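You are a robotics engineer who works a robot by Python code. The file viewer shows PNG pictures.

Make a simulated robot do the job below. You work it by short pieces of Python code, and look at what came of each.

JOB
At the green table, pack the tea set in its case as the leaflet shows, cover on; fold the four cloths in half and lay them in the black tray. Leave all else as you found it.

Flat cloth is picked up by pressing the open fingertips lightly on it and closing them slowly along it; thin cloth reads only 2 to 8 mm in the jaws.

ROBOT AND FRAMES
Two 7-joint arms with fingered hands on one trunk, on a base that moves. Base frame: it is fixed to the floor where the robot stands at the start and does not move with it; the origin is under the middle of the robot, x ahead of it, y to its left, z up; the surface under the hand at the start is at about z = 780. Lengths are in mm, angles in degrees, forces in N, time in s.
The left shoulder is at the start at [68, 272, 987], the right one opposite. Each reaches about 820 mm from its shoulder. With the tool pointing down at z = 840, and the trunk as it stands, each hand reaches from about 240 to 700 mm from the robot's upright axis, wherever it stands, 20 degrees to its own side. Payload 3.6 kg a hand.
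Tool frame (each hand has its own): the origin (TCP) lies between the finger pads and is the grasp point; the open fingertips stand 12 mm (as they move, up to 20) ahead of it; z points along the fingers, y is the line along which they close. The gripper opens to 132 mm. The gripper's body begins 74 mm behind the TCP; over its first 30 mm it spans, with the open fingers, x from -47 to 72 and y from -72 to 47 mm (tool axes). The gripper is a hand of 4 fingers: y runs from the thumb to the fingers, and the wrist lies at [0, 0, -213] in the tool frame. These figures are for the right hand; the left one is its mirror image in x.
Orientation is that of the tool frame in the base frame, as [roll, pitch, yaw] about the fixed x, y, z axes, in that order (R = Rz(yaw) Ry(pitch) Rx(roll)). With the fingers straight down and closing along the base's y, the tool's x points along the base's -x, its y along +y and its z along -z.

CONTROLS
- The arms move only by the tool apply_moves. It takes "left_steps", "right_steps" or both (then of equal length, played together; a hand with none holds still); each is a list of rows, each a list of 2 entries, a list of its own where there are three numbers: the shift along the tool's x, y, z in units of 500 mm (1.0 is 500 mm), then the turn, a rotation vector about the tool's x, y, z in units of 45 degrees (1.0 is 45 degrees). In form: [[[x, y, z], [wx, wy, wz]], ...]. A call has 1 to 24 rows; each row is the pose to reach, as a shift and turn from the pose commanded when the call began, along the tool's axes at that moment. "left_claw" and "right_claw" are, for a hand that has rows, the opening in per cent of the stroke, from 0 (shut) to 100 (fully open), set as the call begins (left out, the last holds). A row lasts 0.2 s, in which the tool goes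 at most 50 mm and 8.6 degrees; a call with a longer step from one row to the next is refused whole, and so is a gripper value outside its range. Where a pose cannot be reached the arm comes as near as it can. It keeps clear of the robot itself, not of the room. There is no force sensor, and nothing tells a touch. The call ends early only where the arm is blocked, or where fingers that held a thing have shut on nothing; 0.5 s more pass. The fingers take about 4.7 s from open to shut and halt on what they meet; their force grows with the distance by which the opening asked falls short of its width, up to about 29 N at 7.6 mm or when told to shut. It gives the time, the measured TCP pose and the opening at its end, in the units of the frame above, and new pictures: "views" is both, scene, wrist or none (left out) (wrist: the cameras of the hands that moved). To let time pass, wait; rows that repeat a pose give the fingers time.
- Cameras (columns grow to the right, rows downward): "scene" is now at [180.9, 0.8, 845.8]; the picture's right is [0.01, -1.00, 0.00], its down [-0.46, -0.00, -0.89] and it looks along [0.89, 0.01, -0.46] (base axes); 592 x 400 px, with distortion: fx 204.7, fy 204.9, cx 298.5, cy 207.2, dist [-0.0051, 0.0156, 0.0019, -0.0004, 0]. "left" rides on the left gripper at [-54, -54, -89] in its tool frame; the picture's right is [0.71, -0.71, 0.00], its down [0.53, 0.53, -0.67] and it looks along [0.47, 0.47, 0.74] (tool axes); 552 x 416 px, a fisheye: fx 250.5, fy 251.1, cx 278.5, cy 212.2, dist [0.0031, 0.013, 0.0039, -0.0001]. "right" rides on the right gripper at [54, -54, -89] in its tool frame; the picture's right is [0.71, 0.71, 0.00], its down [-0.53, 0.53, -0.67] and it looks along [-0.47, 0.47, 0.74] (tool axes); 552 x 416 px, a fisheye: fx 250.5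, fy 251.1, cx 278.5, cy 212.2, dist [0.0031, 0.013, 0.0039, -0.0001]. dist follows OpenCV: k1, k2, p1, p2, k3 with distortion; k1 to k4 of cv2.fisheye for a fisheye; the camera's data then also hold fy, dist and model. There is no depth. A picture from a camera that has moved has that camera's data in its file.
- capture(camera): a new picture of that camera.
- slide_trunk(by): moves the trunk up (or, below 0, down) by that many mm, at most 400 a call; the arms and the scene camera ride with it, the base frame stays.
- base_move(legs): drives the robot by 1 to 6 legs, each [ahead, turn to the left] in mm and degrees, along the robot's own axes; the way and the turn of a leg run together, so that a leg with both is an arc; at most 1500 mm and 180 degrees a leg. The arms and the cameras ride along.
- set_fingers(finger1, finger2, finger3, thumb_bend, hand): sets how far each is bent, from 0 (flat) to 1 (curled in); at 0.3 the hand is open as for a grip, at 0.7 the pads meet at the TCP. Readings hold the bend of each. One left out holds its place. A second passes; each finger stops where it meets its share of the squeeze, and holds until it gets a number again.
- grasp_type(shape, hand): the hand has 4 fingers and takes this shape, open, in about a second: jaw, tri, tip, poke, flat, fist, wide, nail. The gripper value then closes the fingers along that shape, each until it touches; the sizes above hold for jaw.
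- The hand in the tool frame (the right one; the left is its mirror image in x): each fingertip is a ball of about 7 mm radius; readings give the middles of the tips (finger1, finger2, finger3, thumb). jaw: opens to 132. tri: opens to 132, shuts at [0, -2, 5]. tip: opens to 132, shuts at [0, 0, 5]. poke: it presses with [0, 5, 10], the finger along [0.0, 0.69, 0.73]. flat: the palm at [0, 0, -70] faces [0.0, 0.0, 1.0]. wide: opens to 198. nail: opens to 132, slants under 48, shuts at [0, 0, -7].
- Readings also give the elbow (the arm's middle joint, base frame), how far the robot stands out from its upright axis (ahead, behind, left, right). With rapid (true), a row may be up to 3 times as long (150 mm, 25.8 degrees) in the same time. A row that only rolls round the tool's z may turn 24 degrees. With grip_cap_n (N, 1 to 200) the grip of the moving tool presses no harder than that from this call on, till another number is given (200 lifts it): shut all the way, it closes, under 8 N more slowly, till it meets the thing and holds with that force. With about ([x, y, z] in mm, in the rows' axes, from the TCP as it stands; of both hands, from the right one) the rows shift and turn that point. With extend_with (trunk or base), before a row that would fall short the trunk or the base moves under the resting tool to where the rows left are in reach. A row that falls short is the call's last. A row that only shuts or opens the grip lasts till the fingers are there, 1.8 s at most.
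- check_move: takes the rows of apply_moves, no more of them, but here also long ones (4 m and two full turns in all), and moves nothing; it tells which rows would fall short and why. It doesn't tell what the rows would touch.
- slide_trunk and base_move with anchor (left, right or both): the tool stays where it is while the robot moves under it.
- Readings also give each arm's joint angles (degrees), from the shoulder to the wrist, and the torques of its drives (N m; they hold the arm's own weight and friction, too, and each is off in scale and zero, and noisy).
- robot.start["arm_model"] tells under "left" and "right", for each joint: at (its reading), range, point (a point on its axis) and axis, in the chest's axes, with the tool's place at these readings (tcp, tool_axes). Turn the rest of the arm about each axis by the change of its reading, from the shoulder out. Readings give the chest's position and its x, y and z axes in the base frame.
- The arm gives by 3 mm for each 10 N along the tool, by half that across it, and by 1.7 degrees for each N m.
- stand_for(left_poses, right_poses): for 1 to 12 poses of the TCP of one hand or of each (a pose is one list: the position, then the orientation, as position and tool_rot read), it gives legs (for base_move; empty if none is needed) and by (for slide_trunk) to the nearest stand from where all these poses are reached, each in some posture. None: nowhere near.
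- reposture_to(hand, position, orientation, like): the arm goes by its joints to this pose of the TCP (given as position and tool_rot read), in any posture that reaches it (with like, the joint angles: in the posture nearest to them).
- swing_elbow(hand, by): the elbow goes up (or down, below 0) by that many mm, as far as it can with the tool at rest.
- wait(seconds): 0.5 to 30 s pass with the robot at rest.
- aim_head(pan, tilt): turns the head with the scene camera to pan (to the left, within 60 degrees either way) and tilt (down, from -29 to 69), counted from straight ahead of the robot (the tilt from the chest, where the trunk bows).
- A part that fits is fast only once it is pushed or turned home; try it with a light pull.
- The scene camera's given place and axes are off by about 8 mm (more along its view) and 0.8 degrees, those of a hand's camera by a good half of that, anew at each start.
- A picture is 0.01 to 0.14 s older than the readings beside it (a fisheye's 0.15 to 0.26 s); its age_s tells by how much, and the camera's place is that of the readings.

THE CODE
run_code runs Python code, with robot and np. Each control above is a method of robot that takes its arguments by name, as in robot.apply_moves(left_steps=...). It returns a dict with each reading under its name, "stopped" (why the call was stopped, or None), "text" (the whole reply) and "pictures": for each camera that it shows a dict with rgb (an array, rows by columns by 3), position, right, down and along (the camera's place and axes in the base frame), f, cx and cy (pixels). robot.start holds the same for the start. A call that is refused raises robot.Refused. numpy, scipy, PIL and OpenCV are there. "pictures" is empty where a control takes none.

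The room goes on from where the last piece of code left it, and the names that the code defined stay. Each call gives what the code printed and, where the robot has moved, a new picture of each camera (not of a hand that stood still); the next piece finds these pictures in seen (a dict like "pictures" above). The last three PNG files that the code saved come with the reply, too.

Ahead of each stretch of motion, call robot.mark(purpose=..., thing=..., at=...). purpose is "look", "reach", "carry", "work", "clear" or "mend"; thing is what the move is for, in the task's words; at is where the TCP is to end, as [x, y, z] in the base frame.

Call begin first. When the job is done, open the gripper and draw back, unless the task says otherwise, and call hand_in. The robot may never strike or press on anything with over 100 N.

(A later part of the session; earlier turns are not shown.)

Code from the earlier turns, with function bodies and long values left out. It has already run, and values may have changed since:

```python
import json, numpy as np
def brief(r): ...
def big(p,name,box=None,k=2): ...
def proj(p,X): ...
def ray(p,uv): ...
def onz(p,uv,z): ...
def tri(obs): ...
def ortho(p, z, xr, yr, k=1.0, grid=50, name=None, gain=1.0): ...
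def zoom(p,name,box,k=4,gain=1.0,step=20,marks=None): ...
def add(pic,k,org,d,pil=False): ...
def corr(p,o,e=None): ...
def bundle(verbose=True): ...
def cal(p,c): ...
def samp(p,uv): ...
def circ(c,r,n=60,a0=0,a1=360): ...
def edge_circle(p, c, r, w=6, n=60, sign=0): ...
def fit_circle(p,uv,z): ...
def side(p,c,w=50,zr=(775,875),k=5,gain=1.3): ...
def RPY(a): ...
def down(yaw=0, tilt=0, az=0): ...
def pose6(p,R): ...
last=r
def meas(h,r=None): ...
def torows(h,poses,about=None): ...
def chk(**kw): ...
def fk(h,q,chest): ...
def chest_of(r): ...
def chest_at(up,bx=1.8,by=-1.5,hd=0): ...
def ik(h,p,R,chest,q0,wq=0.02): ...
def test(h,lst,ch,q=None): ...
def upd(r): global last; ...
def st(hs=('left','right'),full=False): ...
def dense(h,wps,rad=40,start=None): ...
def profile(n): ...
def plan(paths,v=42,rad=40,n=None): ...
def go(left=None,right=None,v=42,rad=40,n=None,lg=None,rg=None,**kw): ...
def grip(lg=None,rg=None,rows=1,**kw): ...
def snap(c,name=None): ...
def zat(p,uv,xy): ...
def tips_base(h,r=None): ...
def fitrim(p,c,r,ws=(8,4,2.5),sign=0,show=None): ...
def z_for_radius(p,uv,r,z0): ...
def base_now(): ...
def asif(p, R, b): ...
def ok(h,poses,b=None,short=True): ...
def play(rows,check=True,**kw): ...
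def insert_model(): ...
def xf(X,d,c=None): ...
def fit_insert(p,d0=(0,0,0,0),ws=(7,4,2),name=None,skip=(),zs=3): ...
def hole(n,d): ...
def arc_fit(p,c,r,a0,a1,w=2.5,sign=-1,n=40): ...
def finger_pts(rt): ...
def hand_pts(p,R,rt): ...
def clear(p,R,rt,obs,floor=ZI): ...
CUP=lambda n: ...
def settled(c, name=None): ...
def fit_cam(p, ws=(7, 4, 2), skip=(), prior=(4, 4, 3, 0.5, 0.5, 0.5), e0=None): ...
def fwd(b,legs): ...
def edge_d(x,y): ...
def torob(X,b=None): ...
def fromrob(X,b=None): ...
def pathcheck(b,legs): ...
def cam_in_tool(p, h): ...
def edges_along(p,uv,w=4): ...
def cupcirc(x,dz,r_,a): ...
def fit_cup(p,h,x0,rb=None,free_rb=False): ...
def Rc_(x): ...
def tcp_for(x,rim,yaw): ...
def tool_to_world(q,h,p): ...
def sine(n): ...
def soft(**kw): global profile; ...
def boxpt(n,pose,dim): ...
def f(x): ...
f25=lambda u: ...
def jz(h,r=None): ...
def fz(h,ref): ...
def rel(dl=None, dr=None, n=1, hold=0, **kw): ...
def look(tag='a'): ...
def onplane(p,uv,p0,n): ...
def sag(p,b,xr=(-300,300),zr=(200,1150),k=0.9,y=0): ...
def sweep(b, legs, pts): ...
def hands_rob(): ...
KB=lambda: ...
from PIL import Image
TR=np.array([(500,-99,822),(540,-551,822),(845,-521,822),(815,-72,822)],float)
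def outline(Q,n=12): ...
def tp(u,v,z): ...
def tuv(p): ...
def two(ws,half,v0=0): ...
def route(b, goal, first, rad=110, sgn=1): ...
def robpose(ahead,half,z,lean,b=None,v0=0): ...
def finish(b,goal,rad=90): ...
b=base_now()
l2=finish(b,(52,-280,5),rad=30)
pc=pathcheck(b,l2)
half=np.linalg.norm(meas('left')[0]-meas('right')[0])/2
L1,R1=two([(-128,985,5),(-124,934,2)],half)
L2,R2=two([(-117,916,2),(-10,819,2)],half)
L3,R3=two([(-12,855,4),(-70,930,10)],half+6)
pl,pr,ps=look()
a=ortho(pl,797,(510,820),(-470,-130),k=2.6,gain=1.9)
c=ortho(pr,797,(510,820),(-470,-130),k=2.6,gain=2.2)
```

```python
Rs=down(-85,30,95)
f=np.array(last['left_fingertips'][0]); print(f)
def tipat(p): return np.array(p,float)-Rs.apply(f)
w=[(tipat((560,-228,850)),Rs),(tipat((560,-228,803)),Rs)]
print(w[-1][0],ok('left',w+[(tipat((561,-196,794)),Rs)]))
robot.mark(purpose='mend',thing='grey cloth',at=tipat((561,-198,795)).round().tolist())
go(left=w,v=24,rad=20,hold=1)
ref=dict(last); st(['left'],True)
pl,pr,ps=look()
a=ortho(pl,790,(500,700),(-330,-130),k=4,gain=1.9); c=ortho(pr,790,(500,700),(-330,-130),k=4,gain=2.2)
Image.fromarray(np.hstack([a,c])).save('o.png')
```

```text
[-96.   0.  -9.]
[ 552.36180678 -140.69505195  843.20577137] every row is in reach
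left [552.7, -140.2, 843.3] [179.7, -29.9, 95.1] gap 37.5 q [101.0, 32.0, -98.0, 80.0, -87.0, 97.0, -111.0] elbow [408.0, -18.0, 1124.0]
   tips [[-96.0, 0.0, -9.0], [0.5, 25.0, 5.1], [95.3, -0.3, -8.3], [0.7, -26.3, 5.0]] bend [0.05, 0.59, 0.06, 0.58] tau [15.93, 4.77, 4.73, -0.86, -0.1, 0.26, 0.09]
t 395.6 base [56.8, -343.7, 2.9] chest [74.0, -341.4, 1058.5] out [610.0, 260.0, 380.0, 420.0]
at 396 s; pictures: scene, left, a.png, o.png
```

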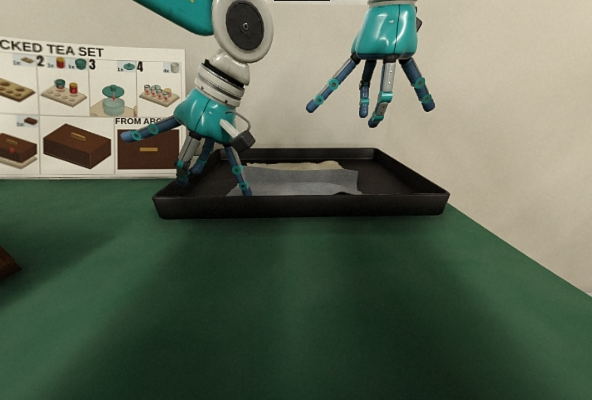

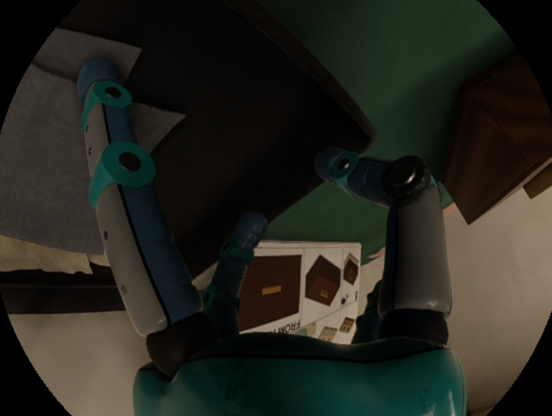

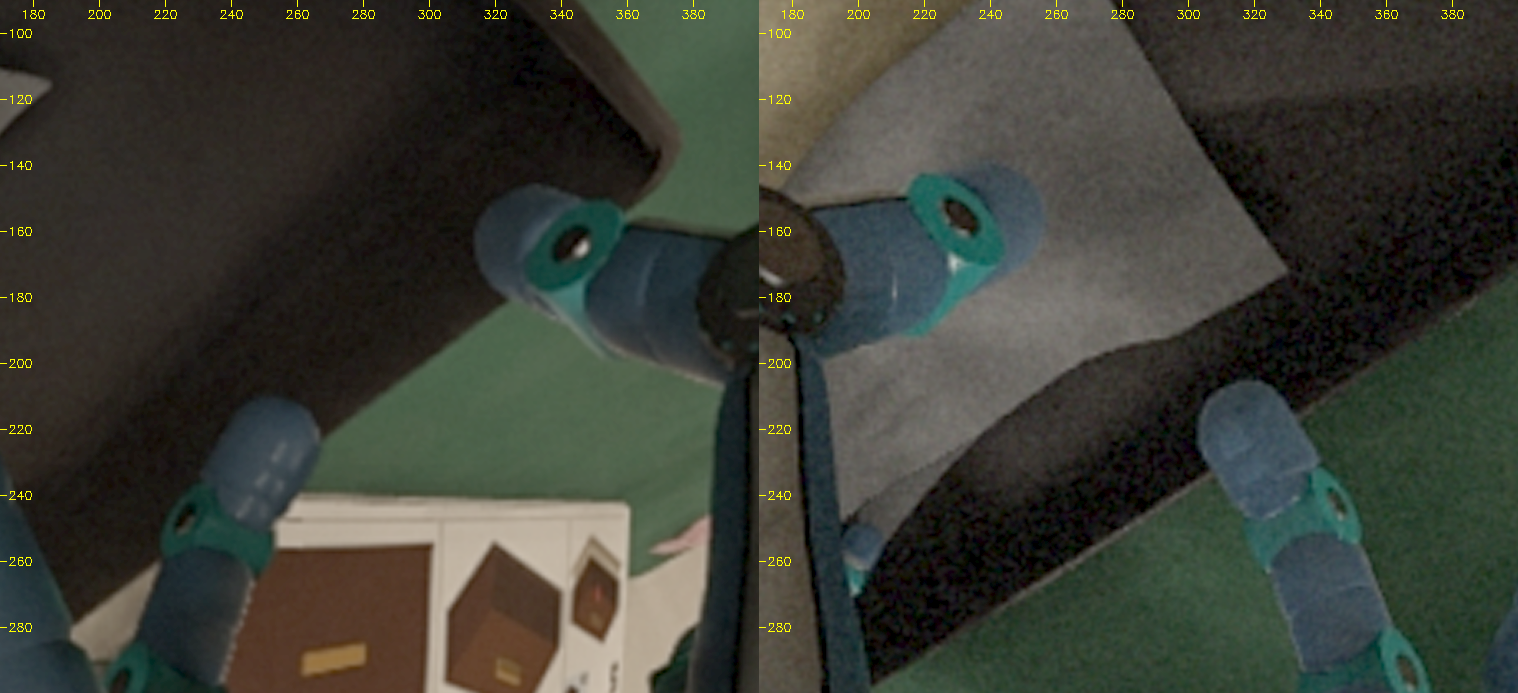

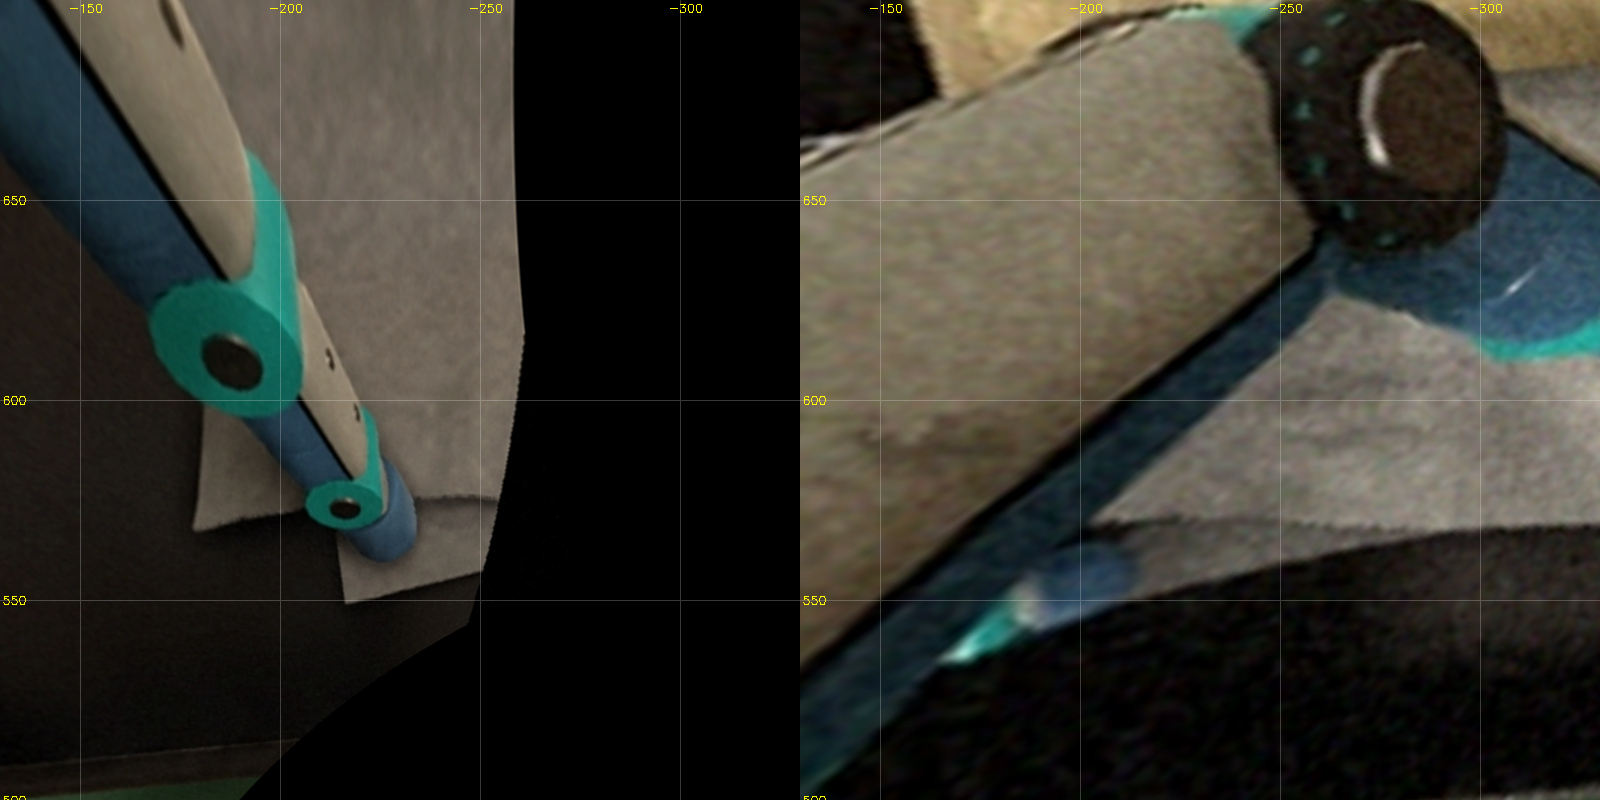

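```python
Rs=down(-85,37,95)
go(left=[(tipat((560,-229,795.5)),Rs)],v=14)
def tipnow(): p,R=meas('left'); return p+R.apply(last['left_fingertips'][0])
print(tipnow(),fz('left',ref),last['left_fingertips'][0])
ref2=dict(last)
rel(dl=(0,0,-2.5)); print(tipnow(),fz('left',ref2),last['left_fingertips'][0])
pl=snap('left'); zoom(pl,'a.png',(30,10,230,170),5,2.2)
```

```text
[ 559.3207142  -228.5627105   796.08153327] 2.1 [-95.2, -0.5, -9.0]
[ 560.07027623 -228.63770066  795.62406693] 1.9 [-95.2, -0.5, -9.0]
at 398 s; pictures: scene, left, a.png
```

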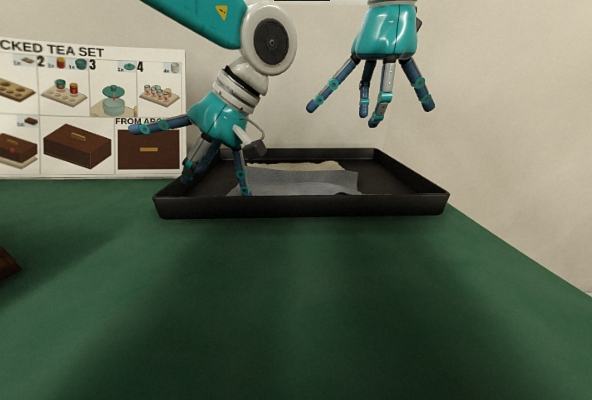

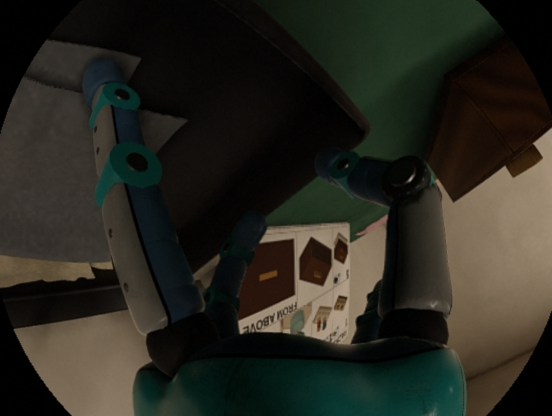

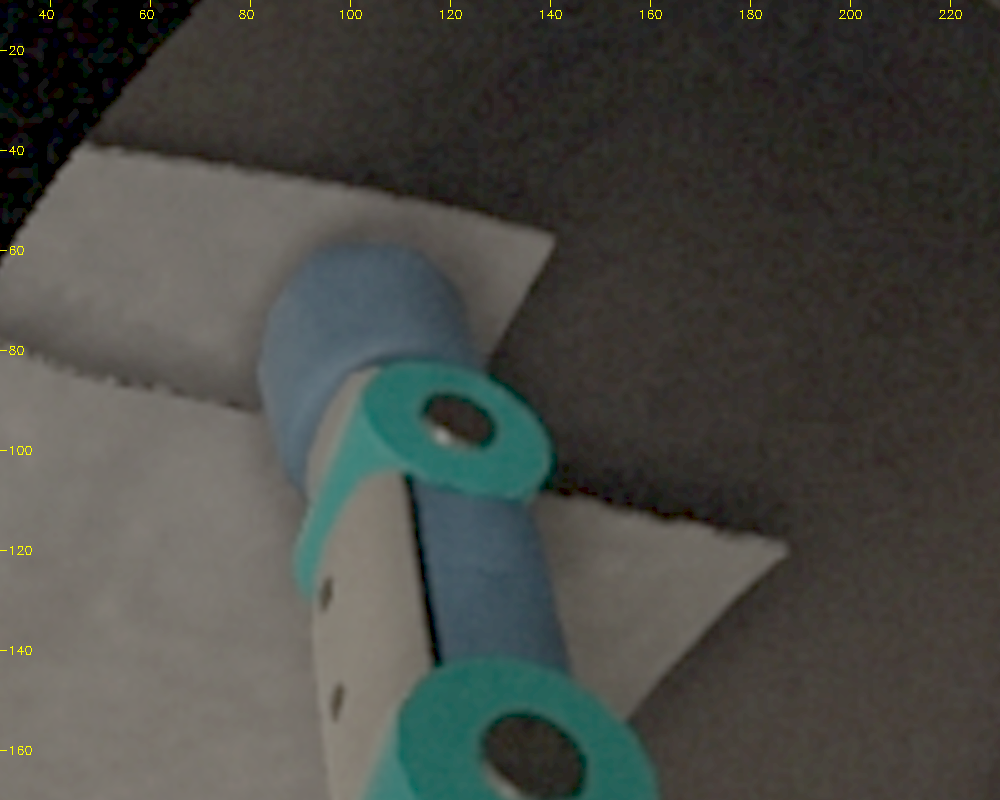

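```python
rel(dl=(0,32,0),n=4); print(tipnow(),last['left_fingertips'][0],last['stopped'])
robot.mark(purpose='clear',thing='grey cloth',at=[590,-209,930])
go(left=[(tipat((560,-197,830)),Rs),(tp(-80,109,935),down(-85,10,5))],v=26,rad=15,hold=2)
pl,pr,ps=look()
a=ortho(pl,794,(510,820),(-470,-130),k=2.6,gain=1.9); c=ortho(pr,794,(510,820),(-470,-130),k=2.6,gain=2.2)
Image.fromarray(np.hstack([a,c])).save('o.png')
zoom(ps,'s.png',(140,110,460,230),5,1.3,20)
```

```text
[ 561.27770255 -206.05711486  795.83105812] [-101.7, -0.1, -15.8] None
at 402 s; pictures: scene, left, a.png, o.png, s.png
```

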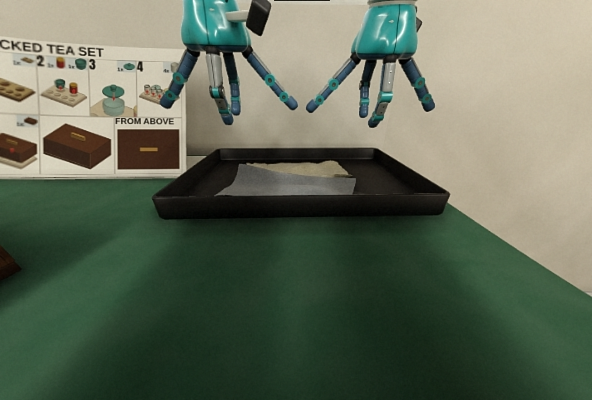

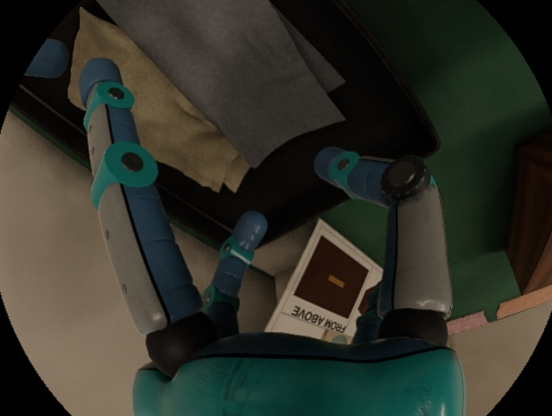

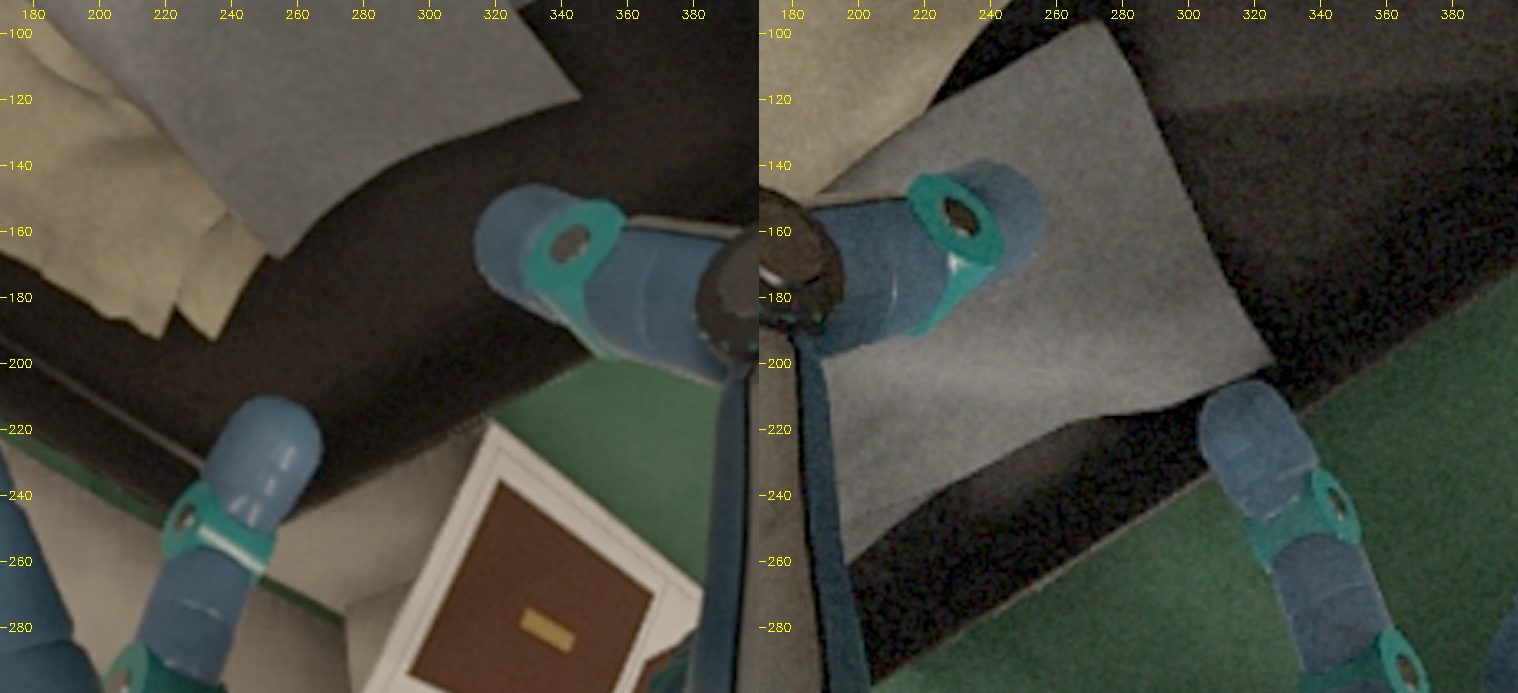

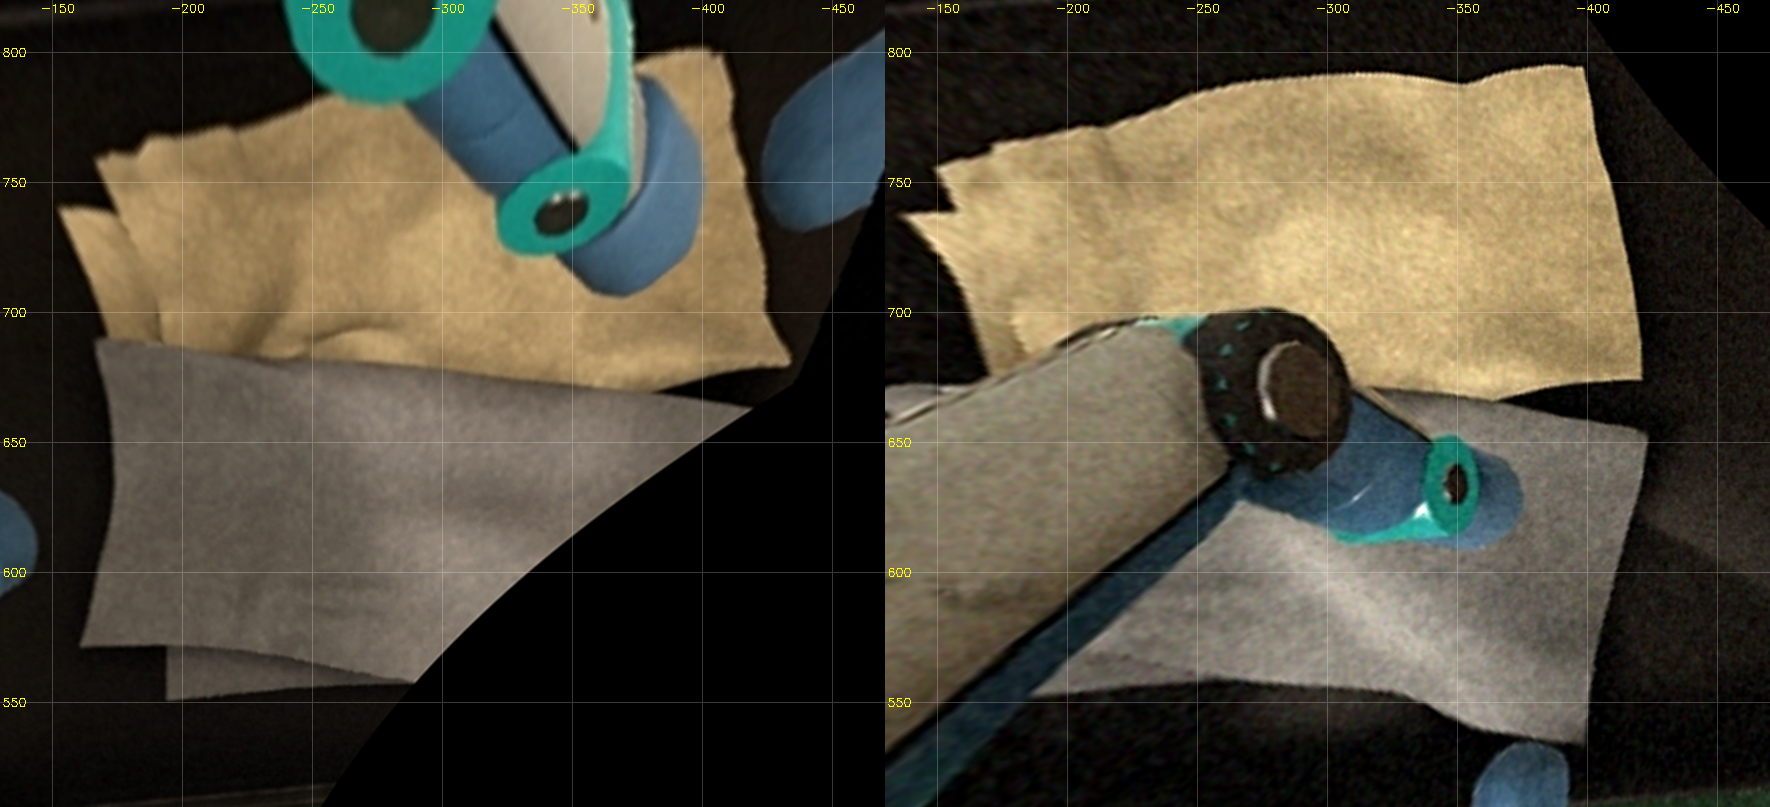

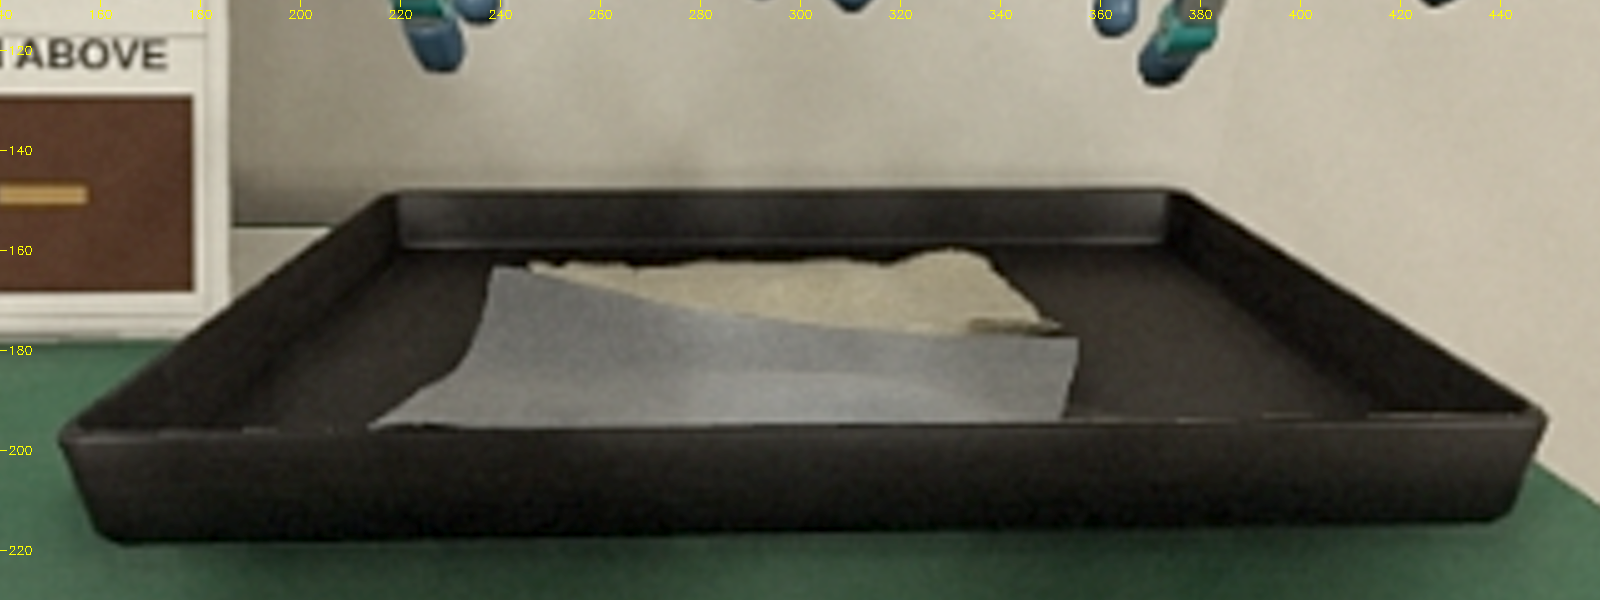

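```python
st(full=True)
f=np.array(last['left_fingertips'][0]); Rs=down(-85,37,95)
RRv=down(95)
wl=[(tipat((561,-206,850)),Rs),(tipat((561,-206,804)),Rs)]
wr=[((590,-390,870),RRv),((590,-385,825),RRv)]
print(ok('left',wl),ok('right',wr))
robot.mark(purpose='mend',thing='grey cloth',at=[590,-385,801])
go(left=wl,right=wr,v=26,rad=20,hold=2)
st(full=True)
pl,pr,ps=look()
a=ortho(pl,790,(500,700),(-330,-130),k=4,gain=1.9); c=ortho(pr,794,(500,700),(-470,-270),k=4,gain=2.2)
Image.fromarray(np.hstack([a,c])).save('o.png')
zoom(pr,'r.png',(150,20,480,300),4,1.9)
```

```text
left [586.5, -210.3, 934.1] [169.7, -0.3, 95.1] gap 37.5 q [106.0, 42.0, -87.0, 87.0, -82.0, 80.0, -112.0] elbow [388.0, 25.0, 1171.0]
   tips [[-96.0, 0.3, -9.2], [0.5, 25.0, 5.1], [94.7, 0.1, -8.7], [0.7, -26.3, 5.0]] bend [0.05, 0.59, 0.06, 0.58] tau [15.82, 4.57, 5.53, -1.0, 0.05, 0.07, 0.07]
right [615.9, -425.5, 929.5] [-170.1, -0.1, -85.1] gap 36.9 q [94.0, 39.0, -70.0, 82.0, 87.0, -90.0, -120.0] elbow [432.0, -677.0, 1115.0]
   tips [[95.9, 0.3, -9.0], [0.6, 25.6, 5.5], [-95.4, 0.2, -8.8], [0.9, -26.6, 5.6]] bend [0.05, 0.59, 0.05, 0.59] tau [14.66, 4.54, 6.12, -0.28, -0.05, 0.08, 0.05]
t 402.1 base [56.8, -343.7, 2.9] chest [74.0, -341.4, 1058.4] out [610.0, 260.0, 420.0, 420.0]
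every row is in reach every row is in reach
left [553.1, -123.3, 854.6] [-179.6, -36.8, 94.6] gap 37.5 q [106.0, 29.0, -107.0, 78.0, -82.0, 97.0, -113.0] elbow [406.0, -38.0, 1146.0]
   tips [[-96.0, 0.3, -9.2], [0.5, 25.0, 5.1], [94.7, 0.1, -8.7], [0.7, -26.3, 5.0]] bend [0.05, 0.59, 0.06, 0.58] tau [15.85, 5.04, 4.31, -1.43, -0.11, 0.41, 0.04]
right [590.5, -384.7, 824.9] [-179.6, 0.1, -85.1] gap 36.9 q [88.0, 28.0, -75.0, 73.0, 88.0, -86.0, -120.0] elbow [440.0, -633.0, 1060.0]
   tips [[95.9, 0.3, -9.0], [0.6, 25.6, 5.5], [-95.4, 0.2, -8.8], [0.9, -26.6, 5.6]] bend [0.05, 0.59, 0.05, 0.59] tau [15.26, 5.09, 6.04, 0.39, 0.04, -0.01, 0.09]
t 405.0 base [56.8, -343.7, 2.9] chest [73.9, -341.4, 1058.7] out [610.0, 260.0, 360.0, 380.0]
at 405 s; pictures: scene, right, left, a.png, o.png, r.png
```

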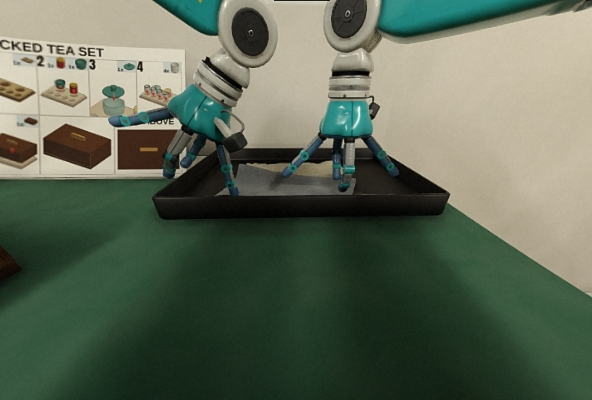

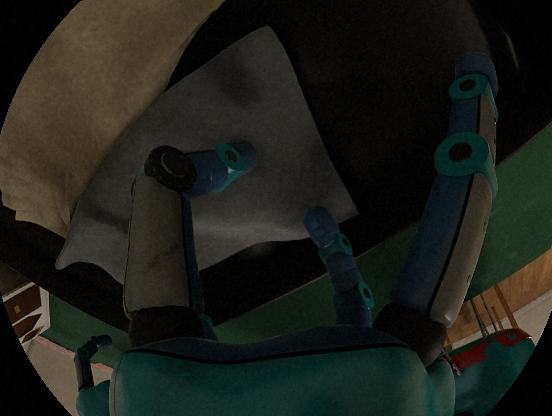

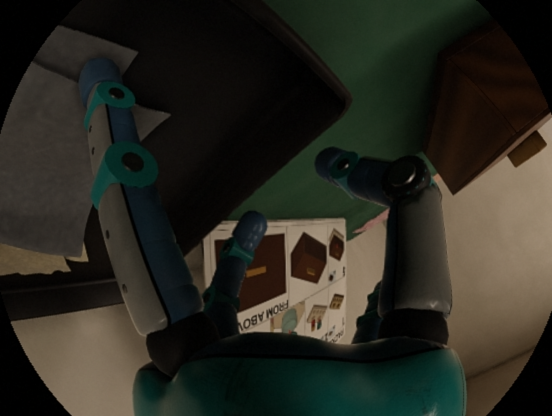

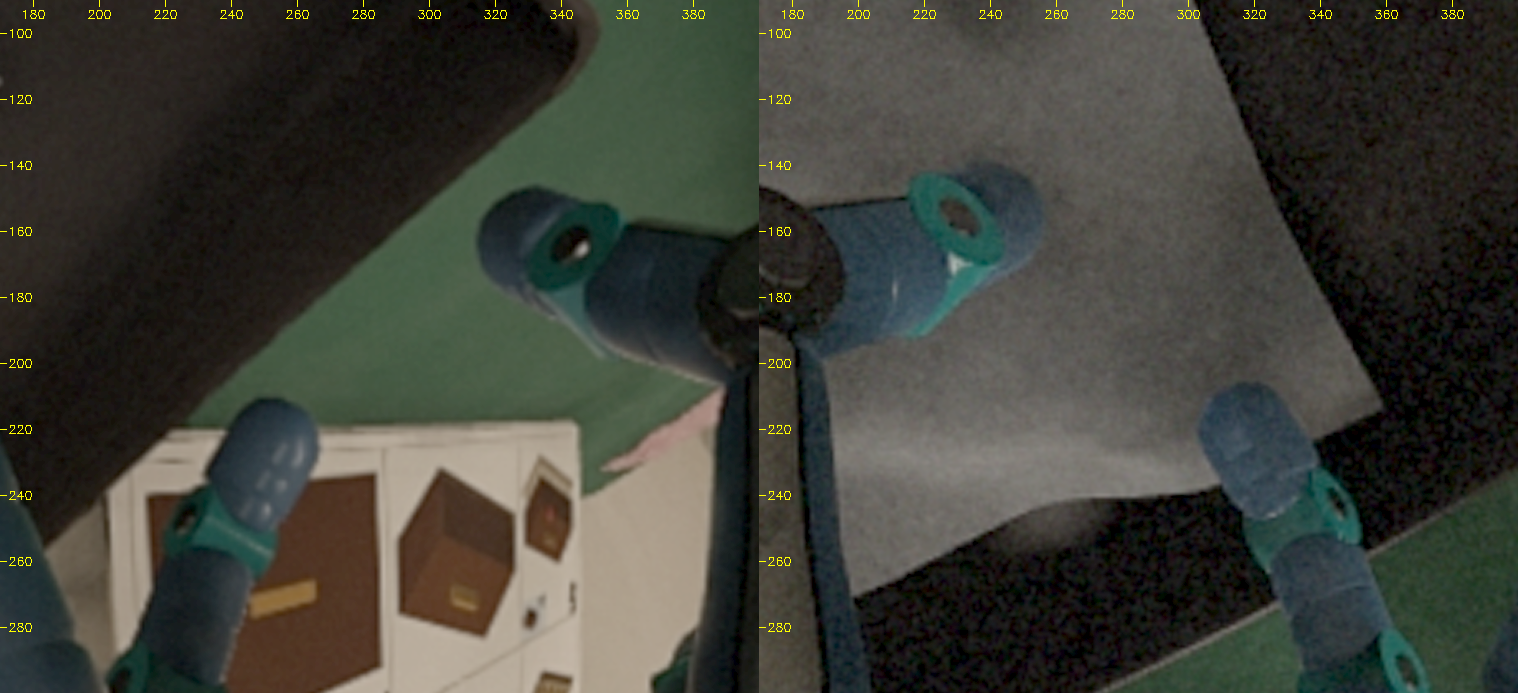

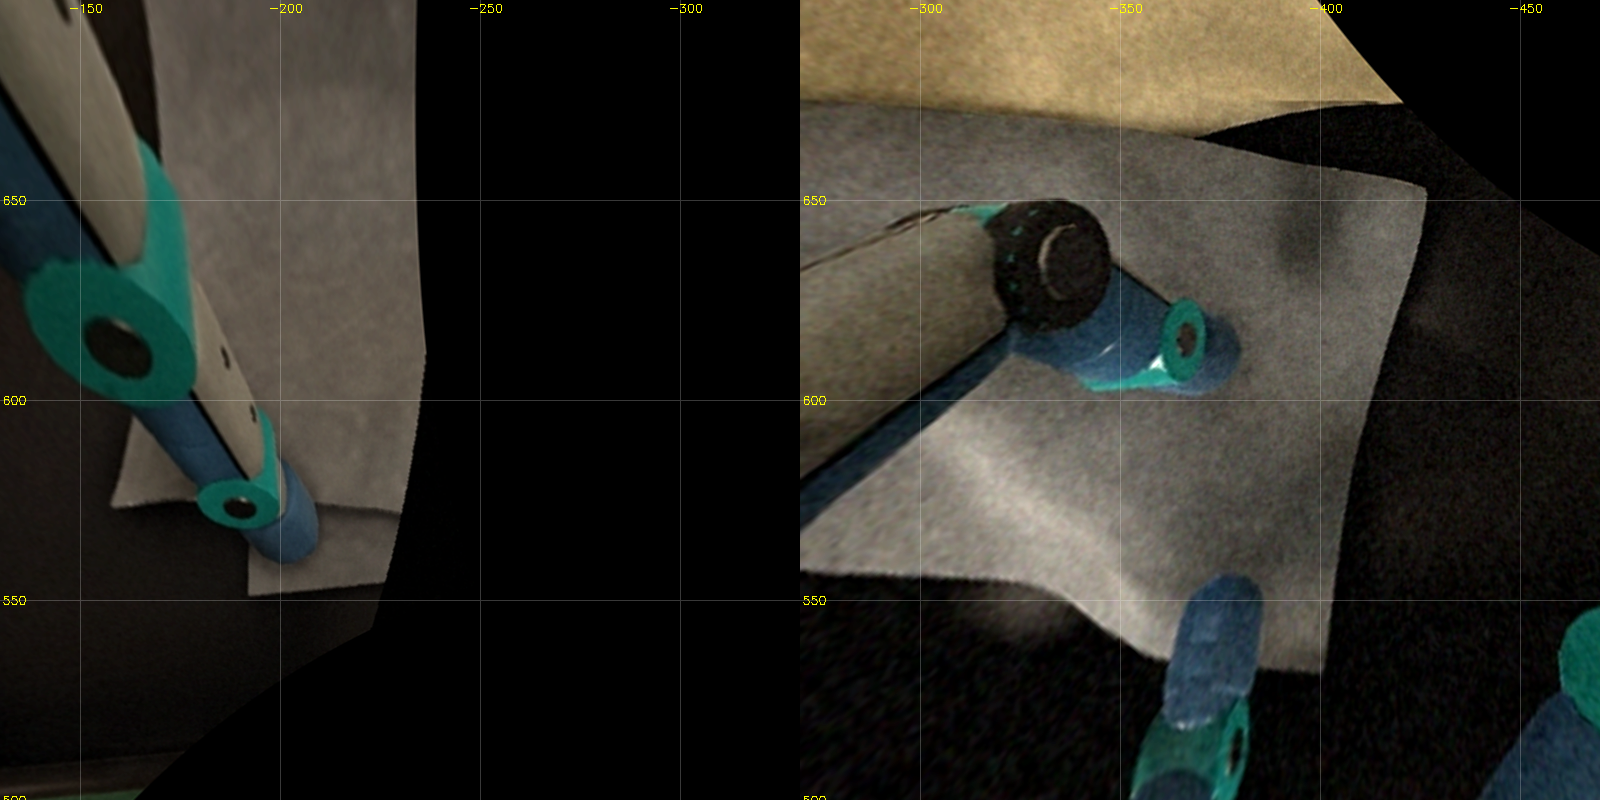

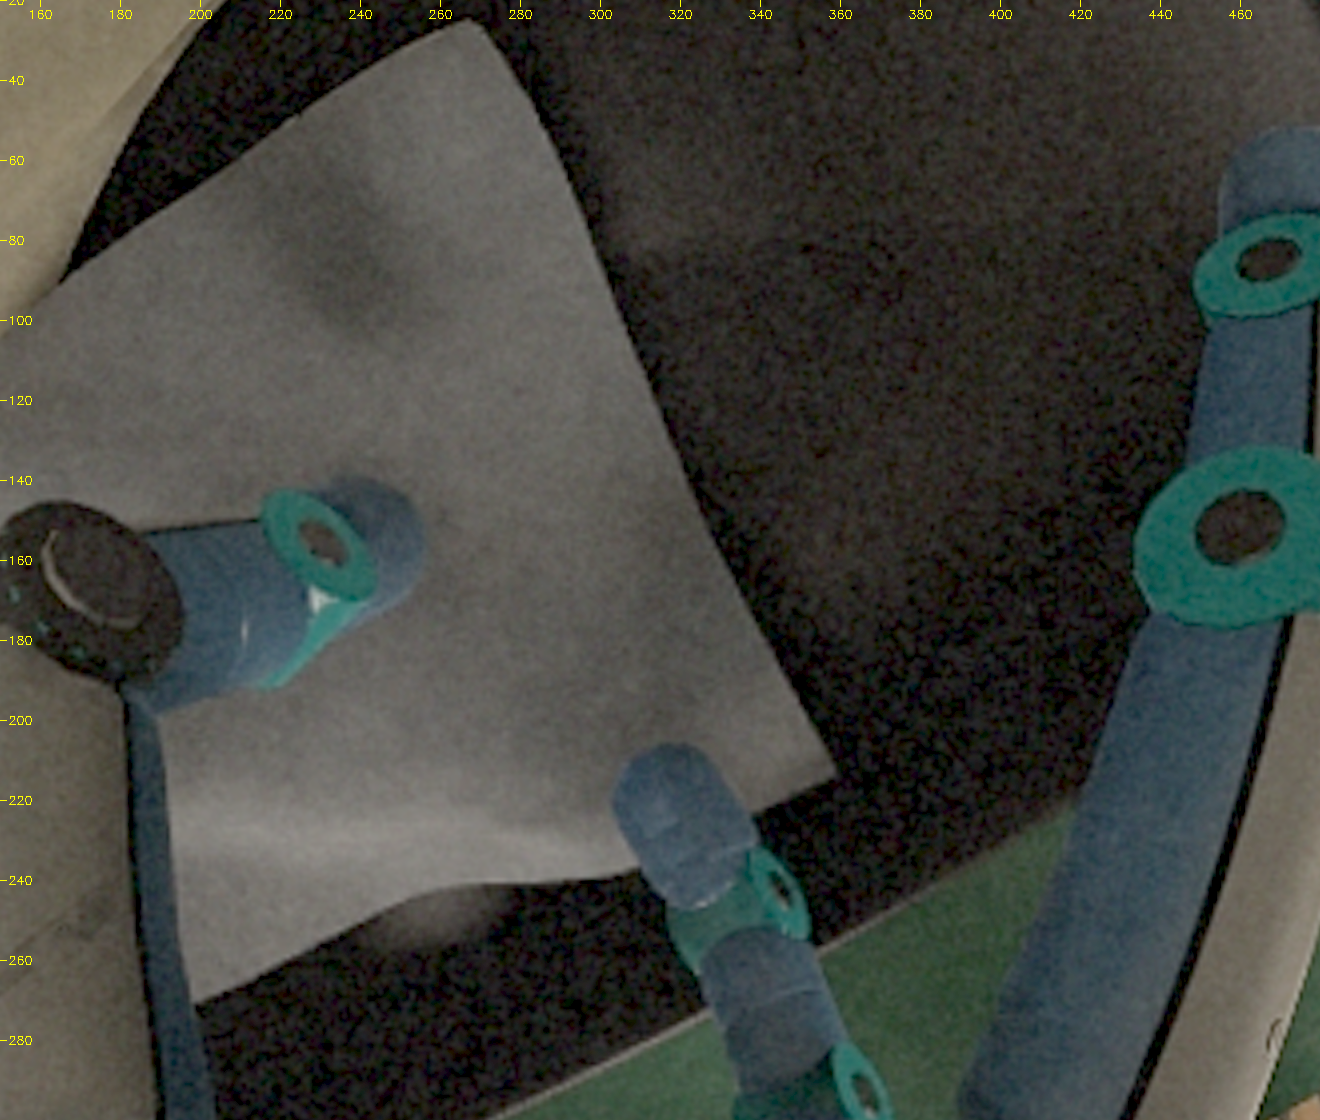

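```python
go(right=[((590,-387,808),RRv)],v=14)
refr=dict(last)
rel(dr=(0,0,799.5-meas('right')[0][2]),n=2); print(meas('right')[0],fz('right',refr))
if fz('right',refr)<2.5:
    rel(dr=(0,0,-1.5)); print(meas('right')[0],fz('right',refr))
pr=snap('right'); ortho(pr,791,(500,700),(-470,-270),k=4,gain=2.2,name='o.png')
```

```text
[ 589.8 -386.5  803.8] 6.0
at 407 s; pictures: scene, right, o.png
```

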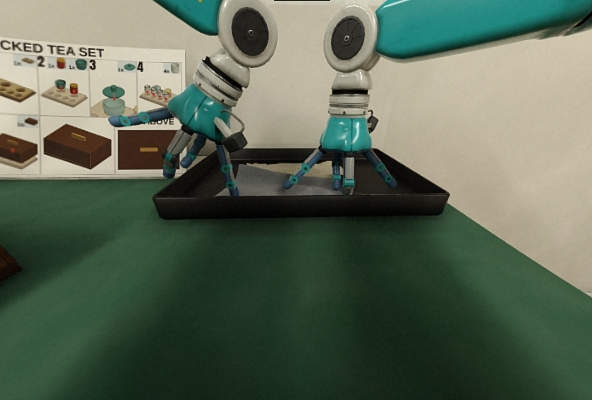

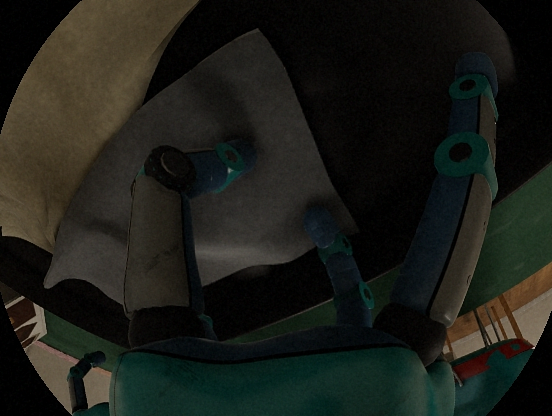

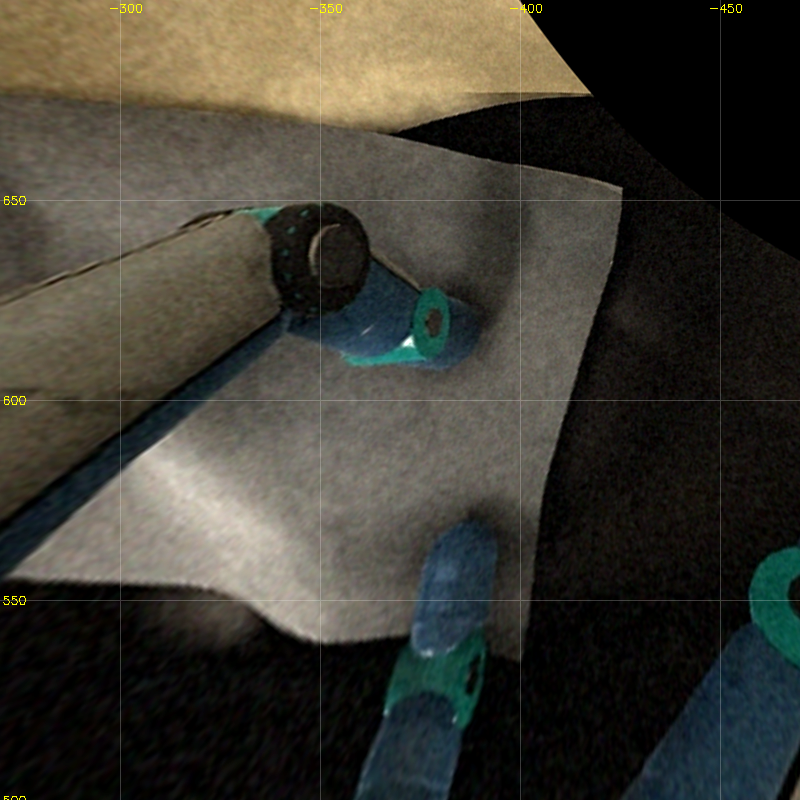

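```python
rel(dr=(15,0,2),n=2); print(meas('right')[0],fz('right',refr))
pl=snap('left'); a=ortho(pl,790,(500,700),(-300,-130),k=4,gain=1.9)
pr=snap('right'); c=ortho(pr,791,(500,700),(-470,-270),k=4,gain=2.2)
Image.fromarray(np.hstack([a,c])).save('o.png'); st(full=True)
```

```text
[ 604.8 -386.9  801.7] -0.6
left [553.2, -123.5, 854.8] [-179.6, -36.8, 94.6] gap 37.5 q [106.0, 29.0, -107.0, 78.0, -82.0, 97.0, -113.0] elbow [406.0, -38.0, 1146.0]
   tips [[-96.0, 0.3, -9.2], [0.5, 25.0, 5.1], [94.7, 0.1, -8.7], [0.7, -26.3, 5.0]] bend [0.05, 0.59, 0.06, 0.58] tau [16.14, 5.11, 4.34, -1.4, -0.08, 0.42, 0.05]
right [604.8, -386.9, 801.7] [179.8, 0.2, -85.1] gap 30.1 q [86.0, 26.0, -76.0, 67.0, 87.0, -84.0, -124.0] elbow [439.0, -623.0, 1046.0]
   tips [[90.9, 0.0, -4.5], [0.2, 11.2, 0.2], [-91.4, -0.6, -5.6], [-0.4, -14.7, 1.4]] bend [0.11, 0.7, 0.11, 0.62] tau [15.2, 5.04, 5.47, 0.51, -0.06, 0.12, 0.09]
t 407.8 base [56.8, -343.7, 2.9] chest [74.3, -341.3, 1058.5] out [620.0, 260.0, 360.0, 370.0]
at 408 s; pictures: scene, right, o.png
```

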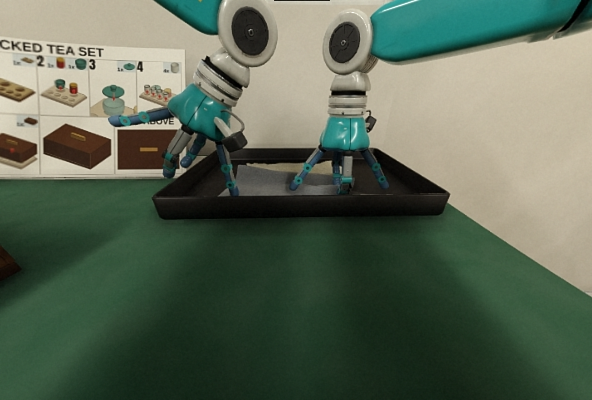

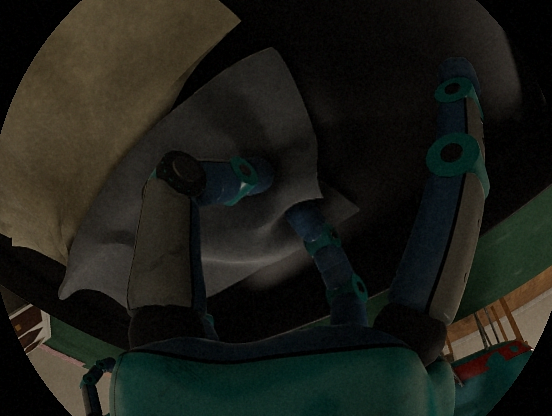

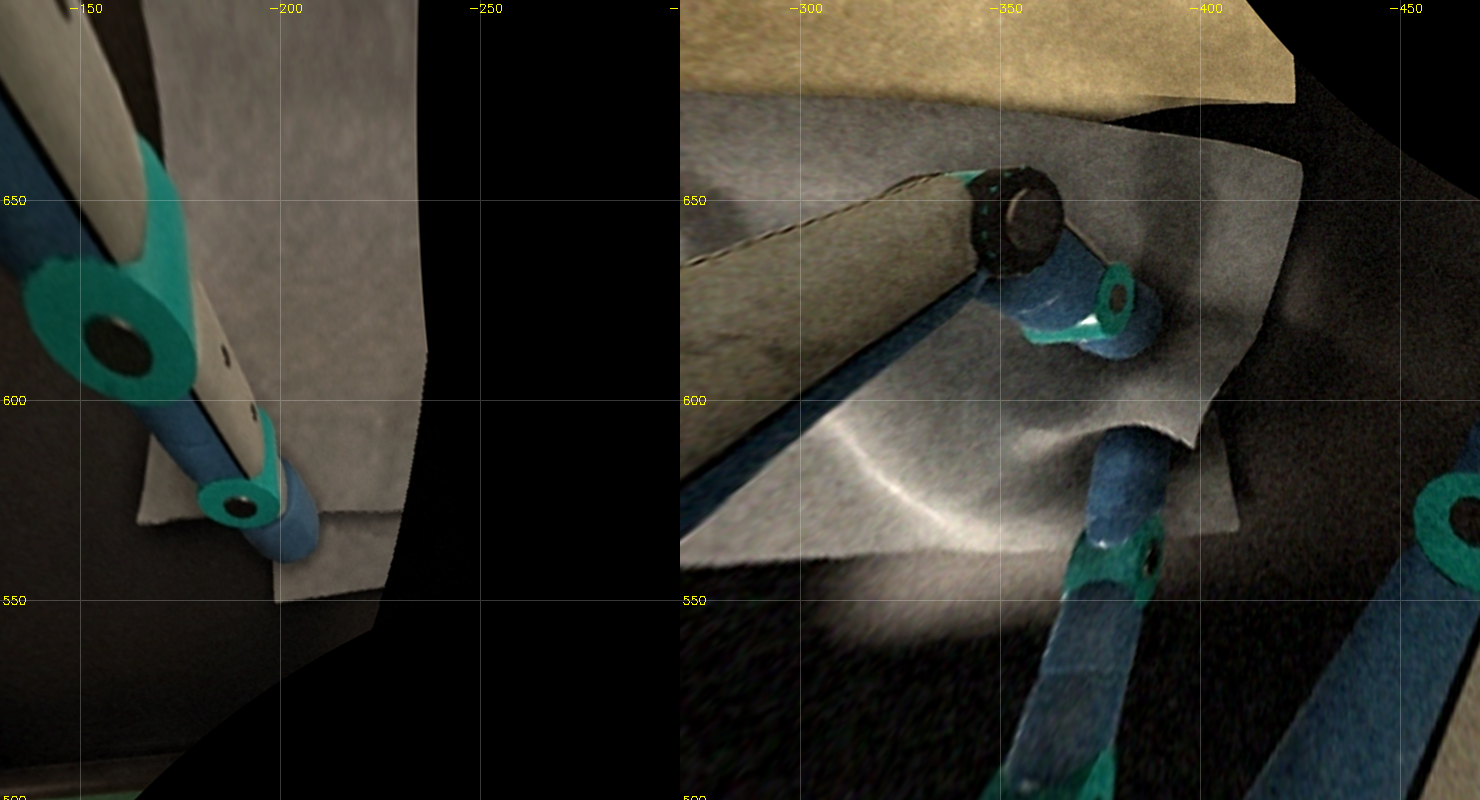

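```python
f=np.array(last['left_fingertips'][0])
go(left=[(tipat((560,-211,793.5)),Rs)],right=[((604,-387,802),RRv)],n=3,rg=48,hold=2)
print(meas('right')[0],fz('right',refr),tipnow()); st(full=True)
pl=snap('left'); a=ortho(pl,790,(500,700),(-300,-130),k=4,gain=1.9)
pr=snap('right'); c=ortho(pr,791,(500,700),(-470,-270),k=4,gain=2.2)
Image.fromarray(np.hstack([a,c])).save('o.png')
```

```text
[ 603.7 -387.3  801.3] 0.1 [ 560.08004931 -209.53890593  794.7381355 ]
left [553.1, -129.3, 845.5] [179.7, -36.8, 95.0] gap 37.5 q [105.0, 28.0, -107.0, 78.0, -83.0, 97.0, -112.0] elbow [408.0, -44.0, 1140.0]
   tips [[-94.9, 0.0, -7.6], [0.5, 25.0, 5.1], [94.7, 0.1, -8.7], [0.7, -26.3, 5.0]] bend [0.06, 0.59, 0.06, 0.58] tau [14.27, 4.18, 3.64, -1.08, -0.01, -0.09, 0.03]
right [603.7, -387.3, 801.3] [179.8, -0.3, -84.6] gap 37.2 q [86.0, 26.0, -76.0, 67.0, 87.0, -85.0, -124.0] elbow [439.0, -623.0, 1046.0]
   tips [[94.1, -0.1, -7.6], [0.3, 9.0, -3.6], [-90.3, -0.4, -4.9], [0.2, -14.3, -2.4]] bend [0.08, 0.73, 0.12, 0.6] tau [14.9, 4.21, 5.49, 0.5, -0.06, 0.12, 0.1]
t 409.6 base [56.8, -343.7, 2.9] chest [73.9, -341.3, 1058.6] out [620.0, 260.0, 360.0, 370.0]
at 410 s; pictures: scene, right, left, o.png
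```

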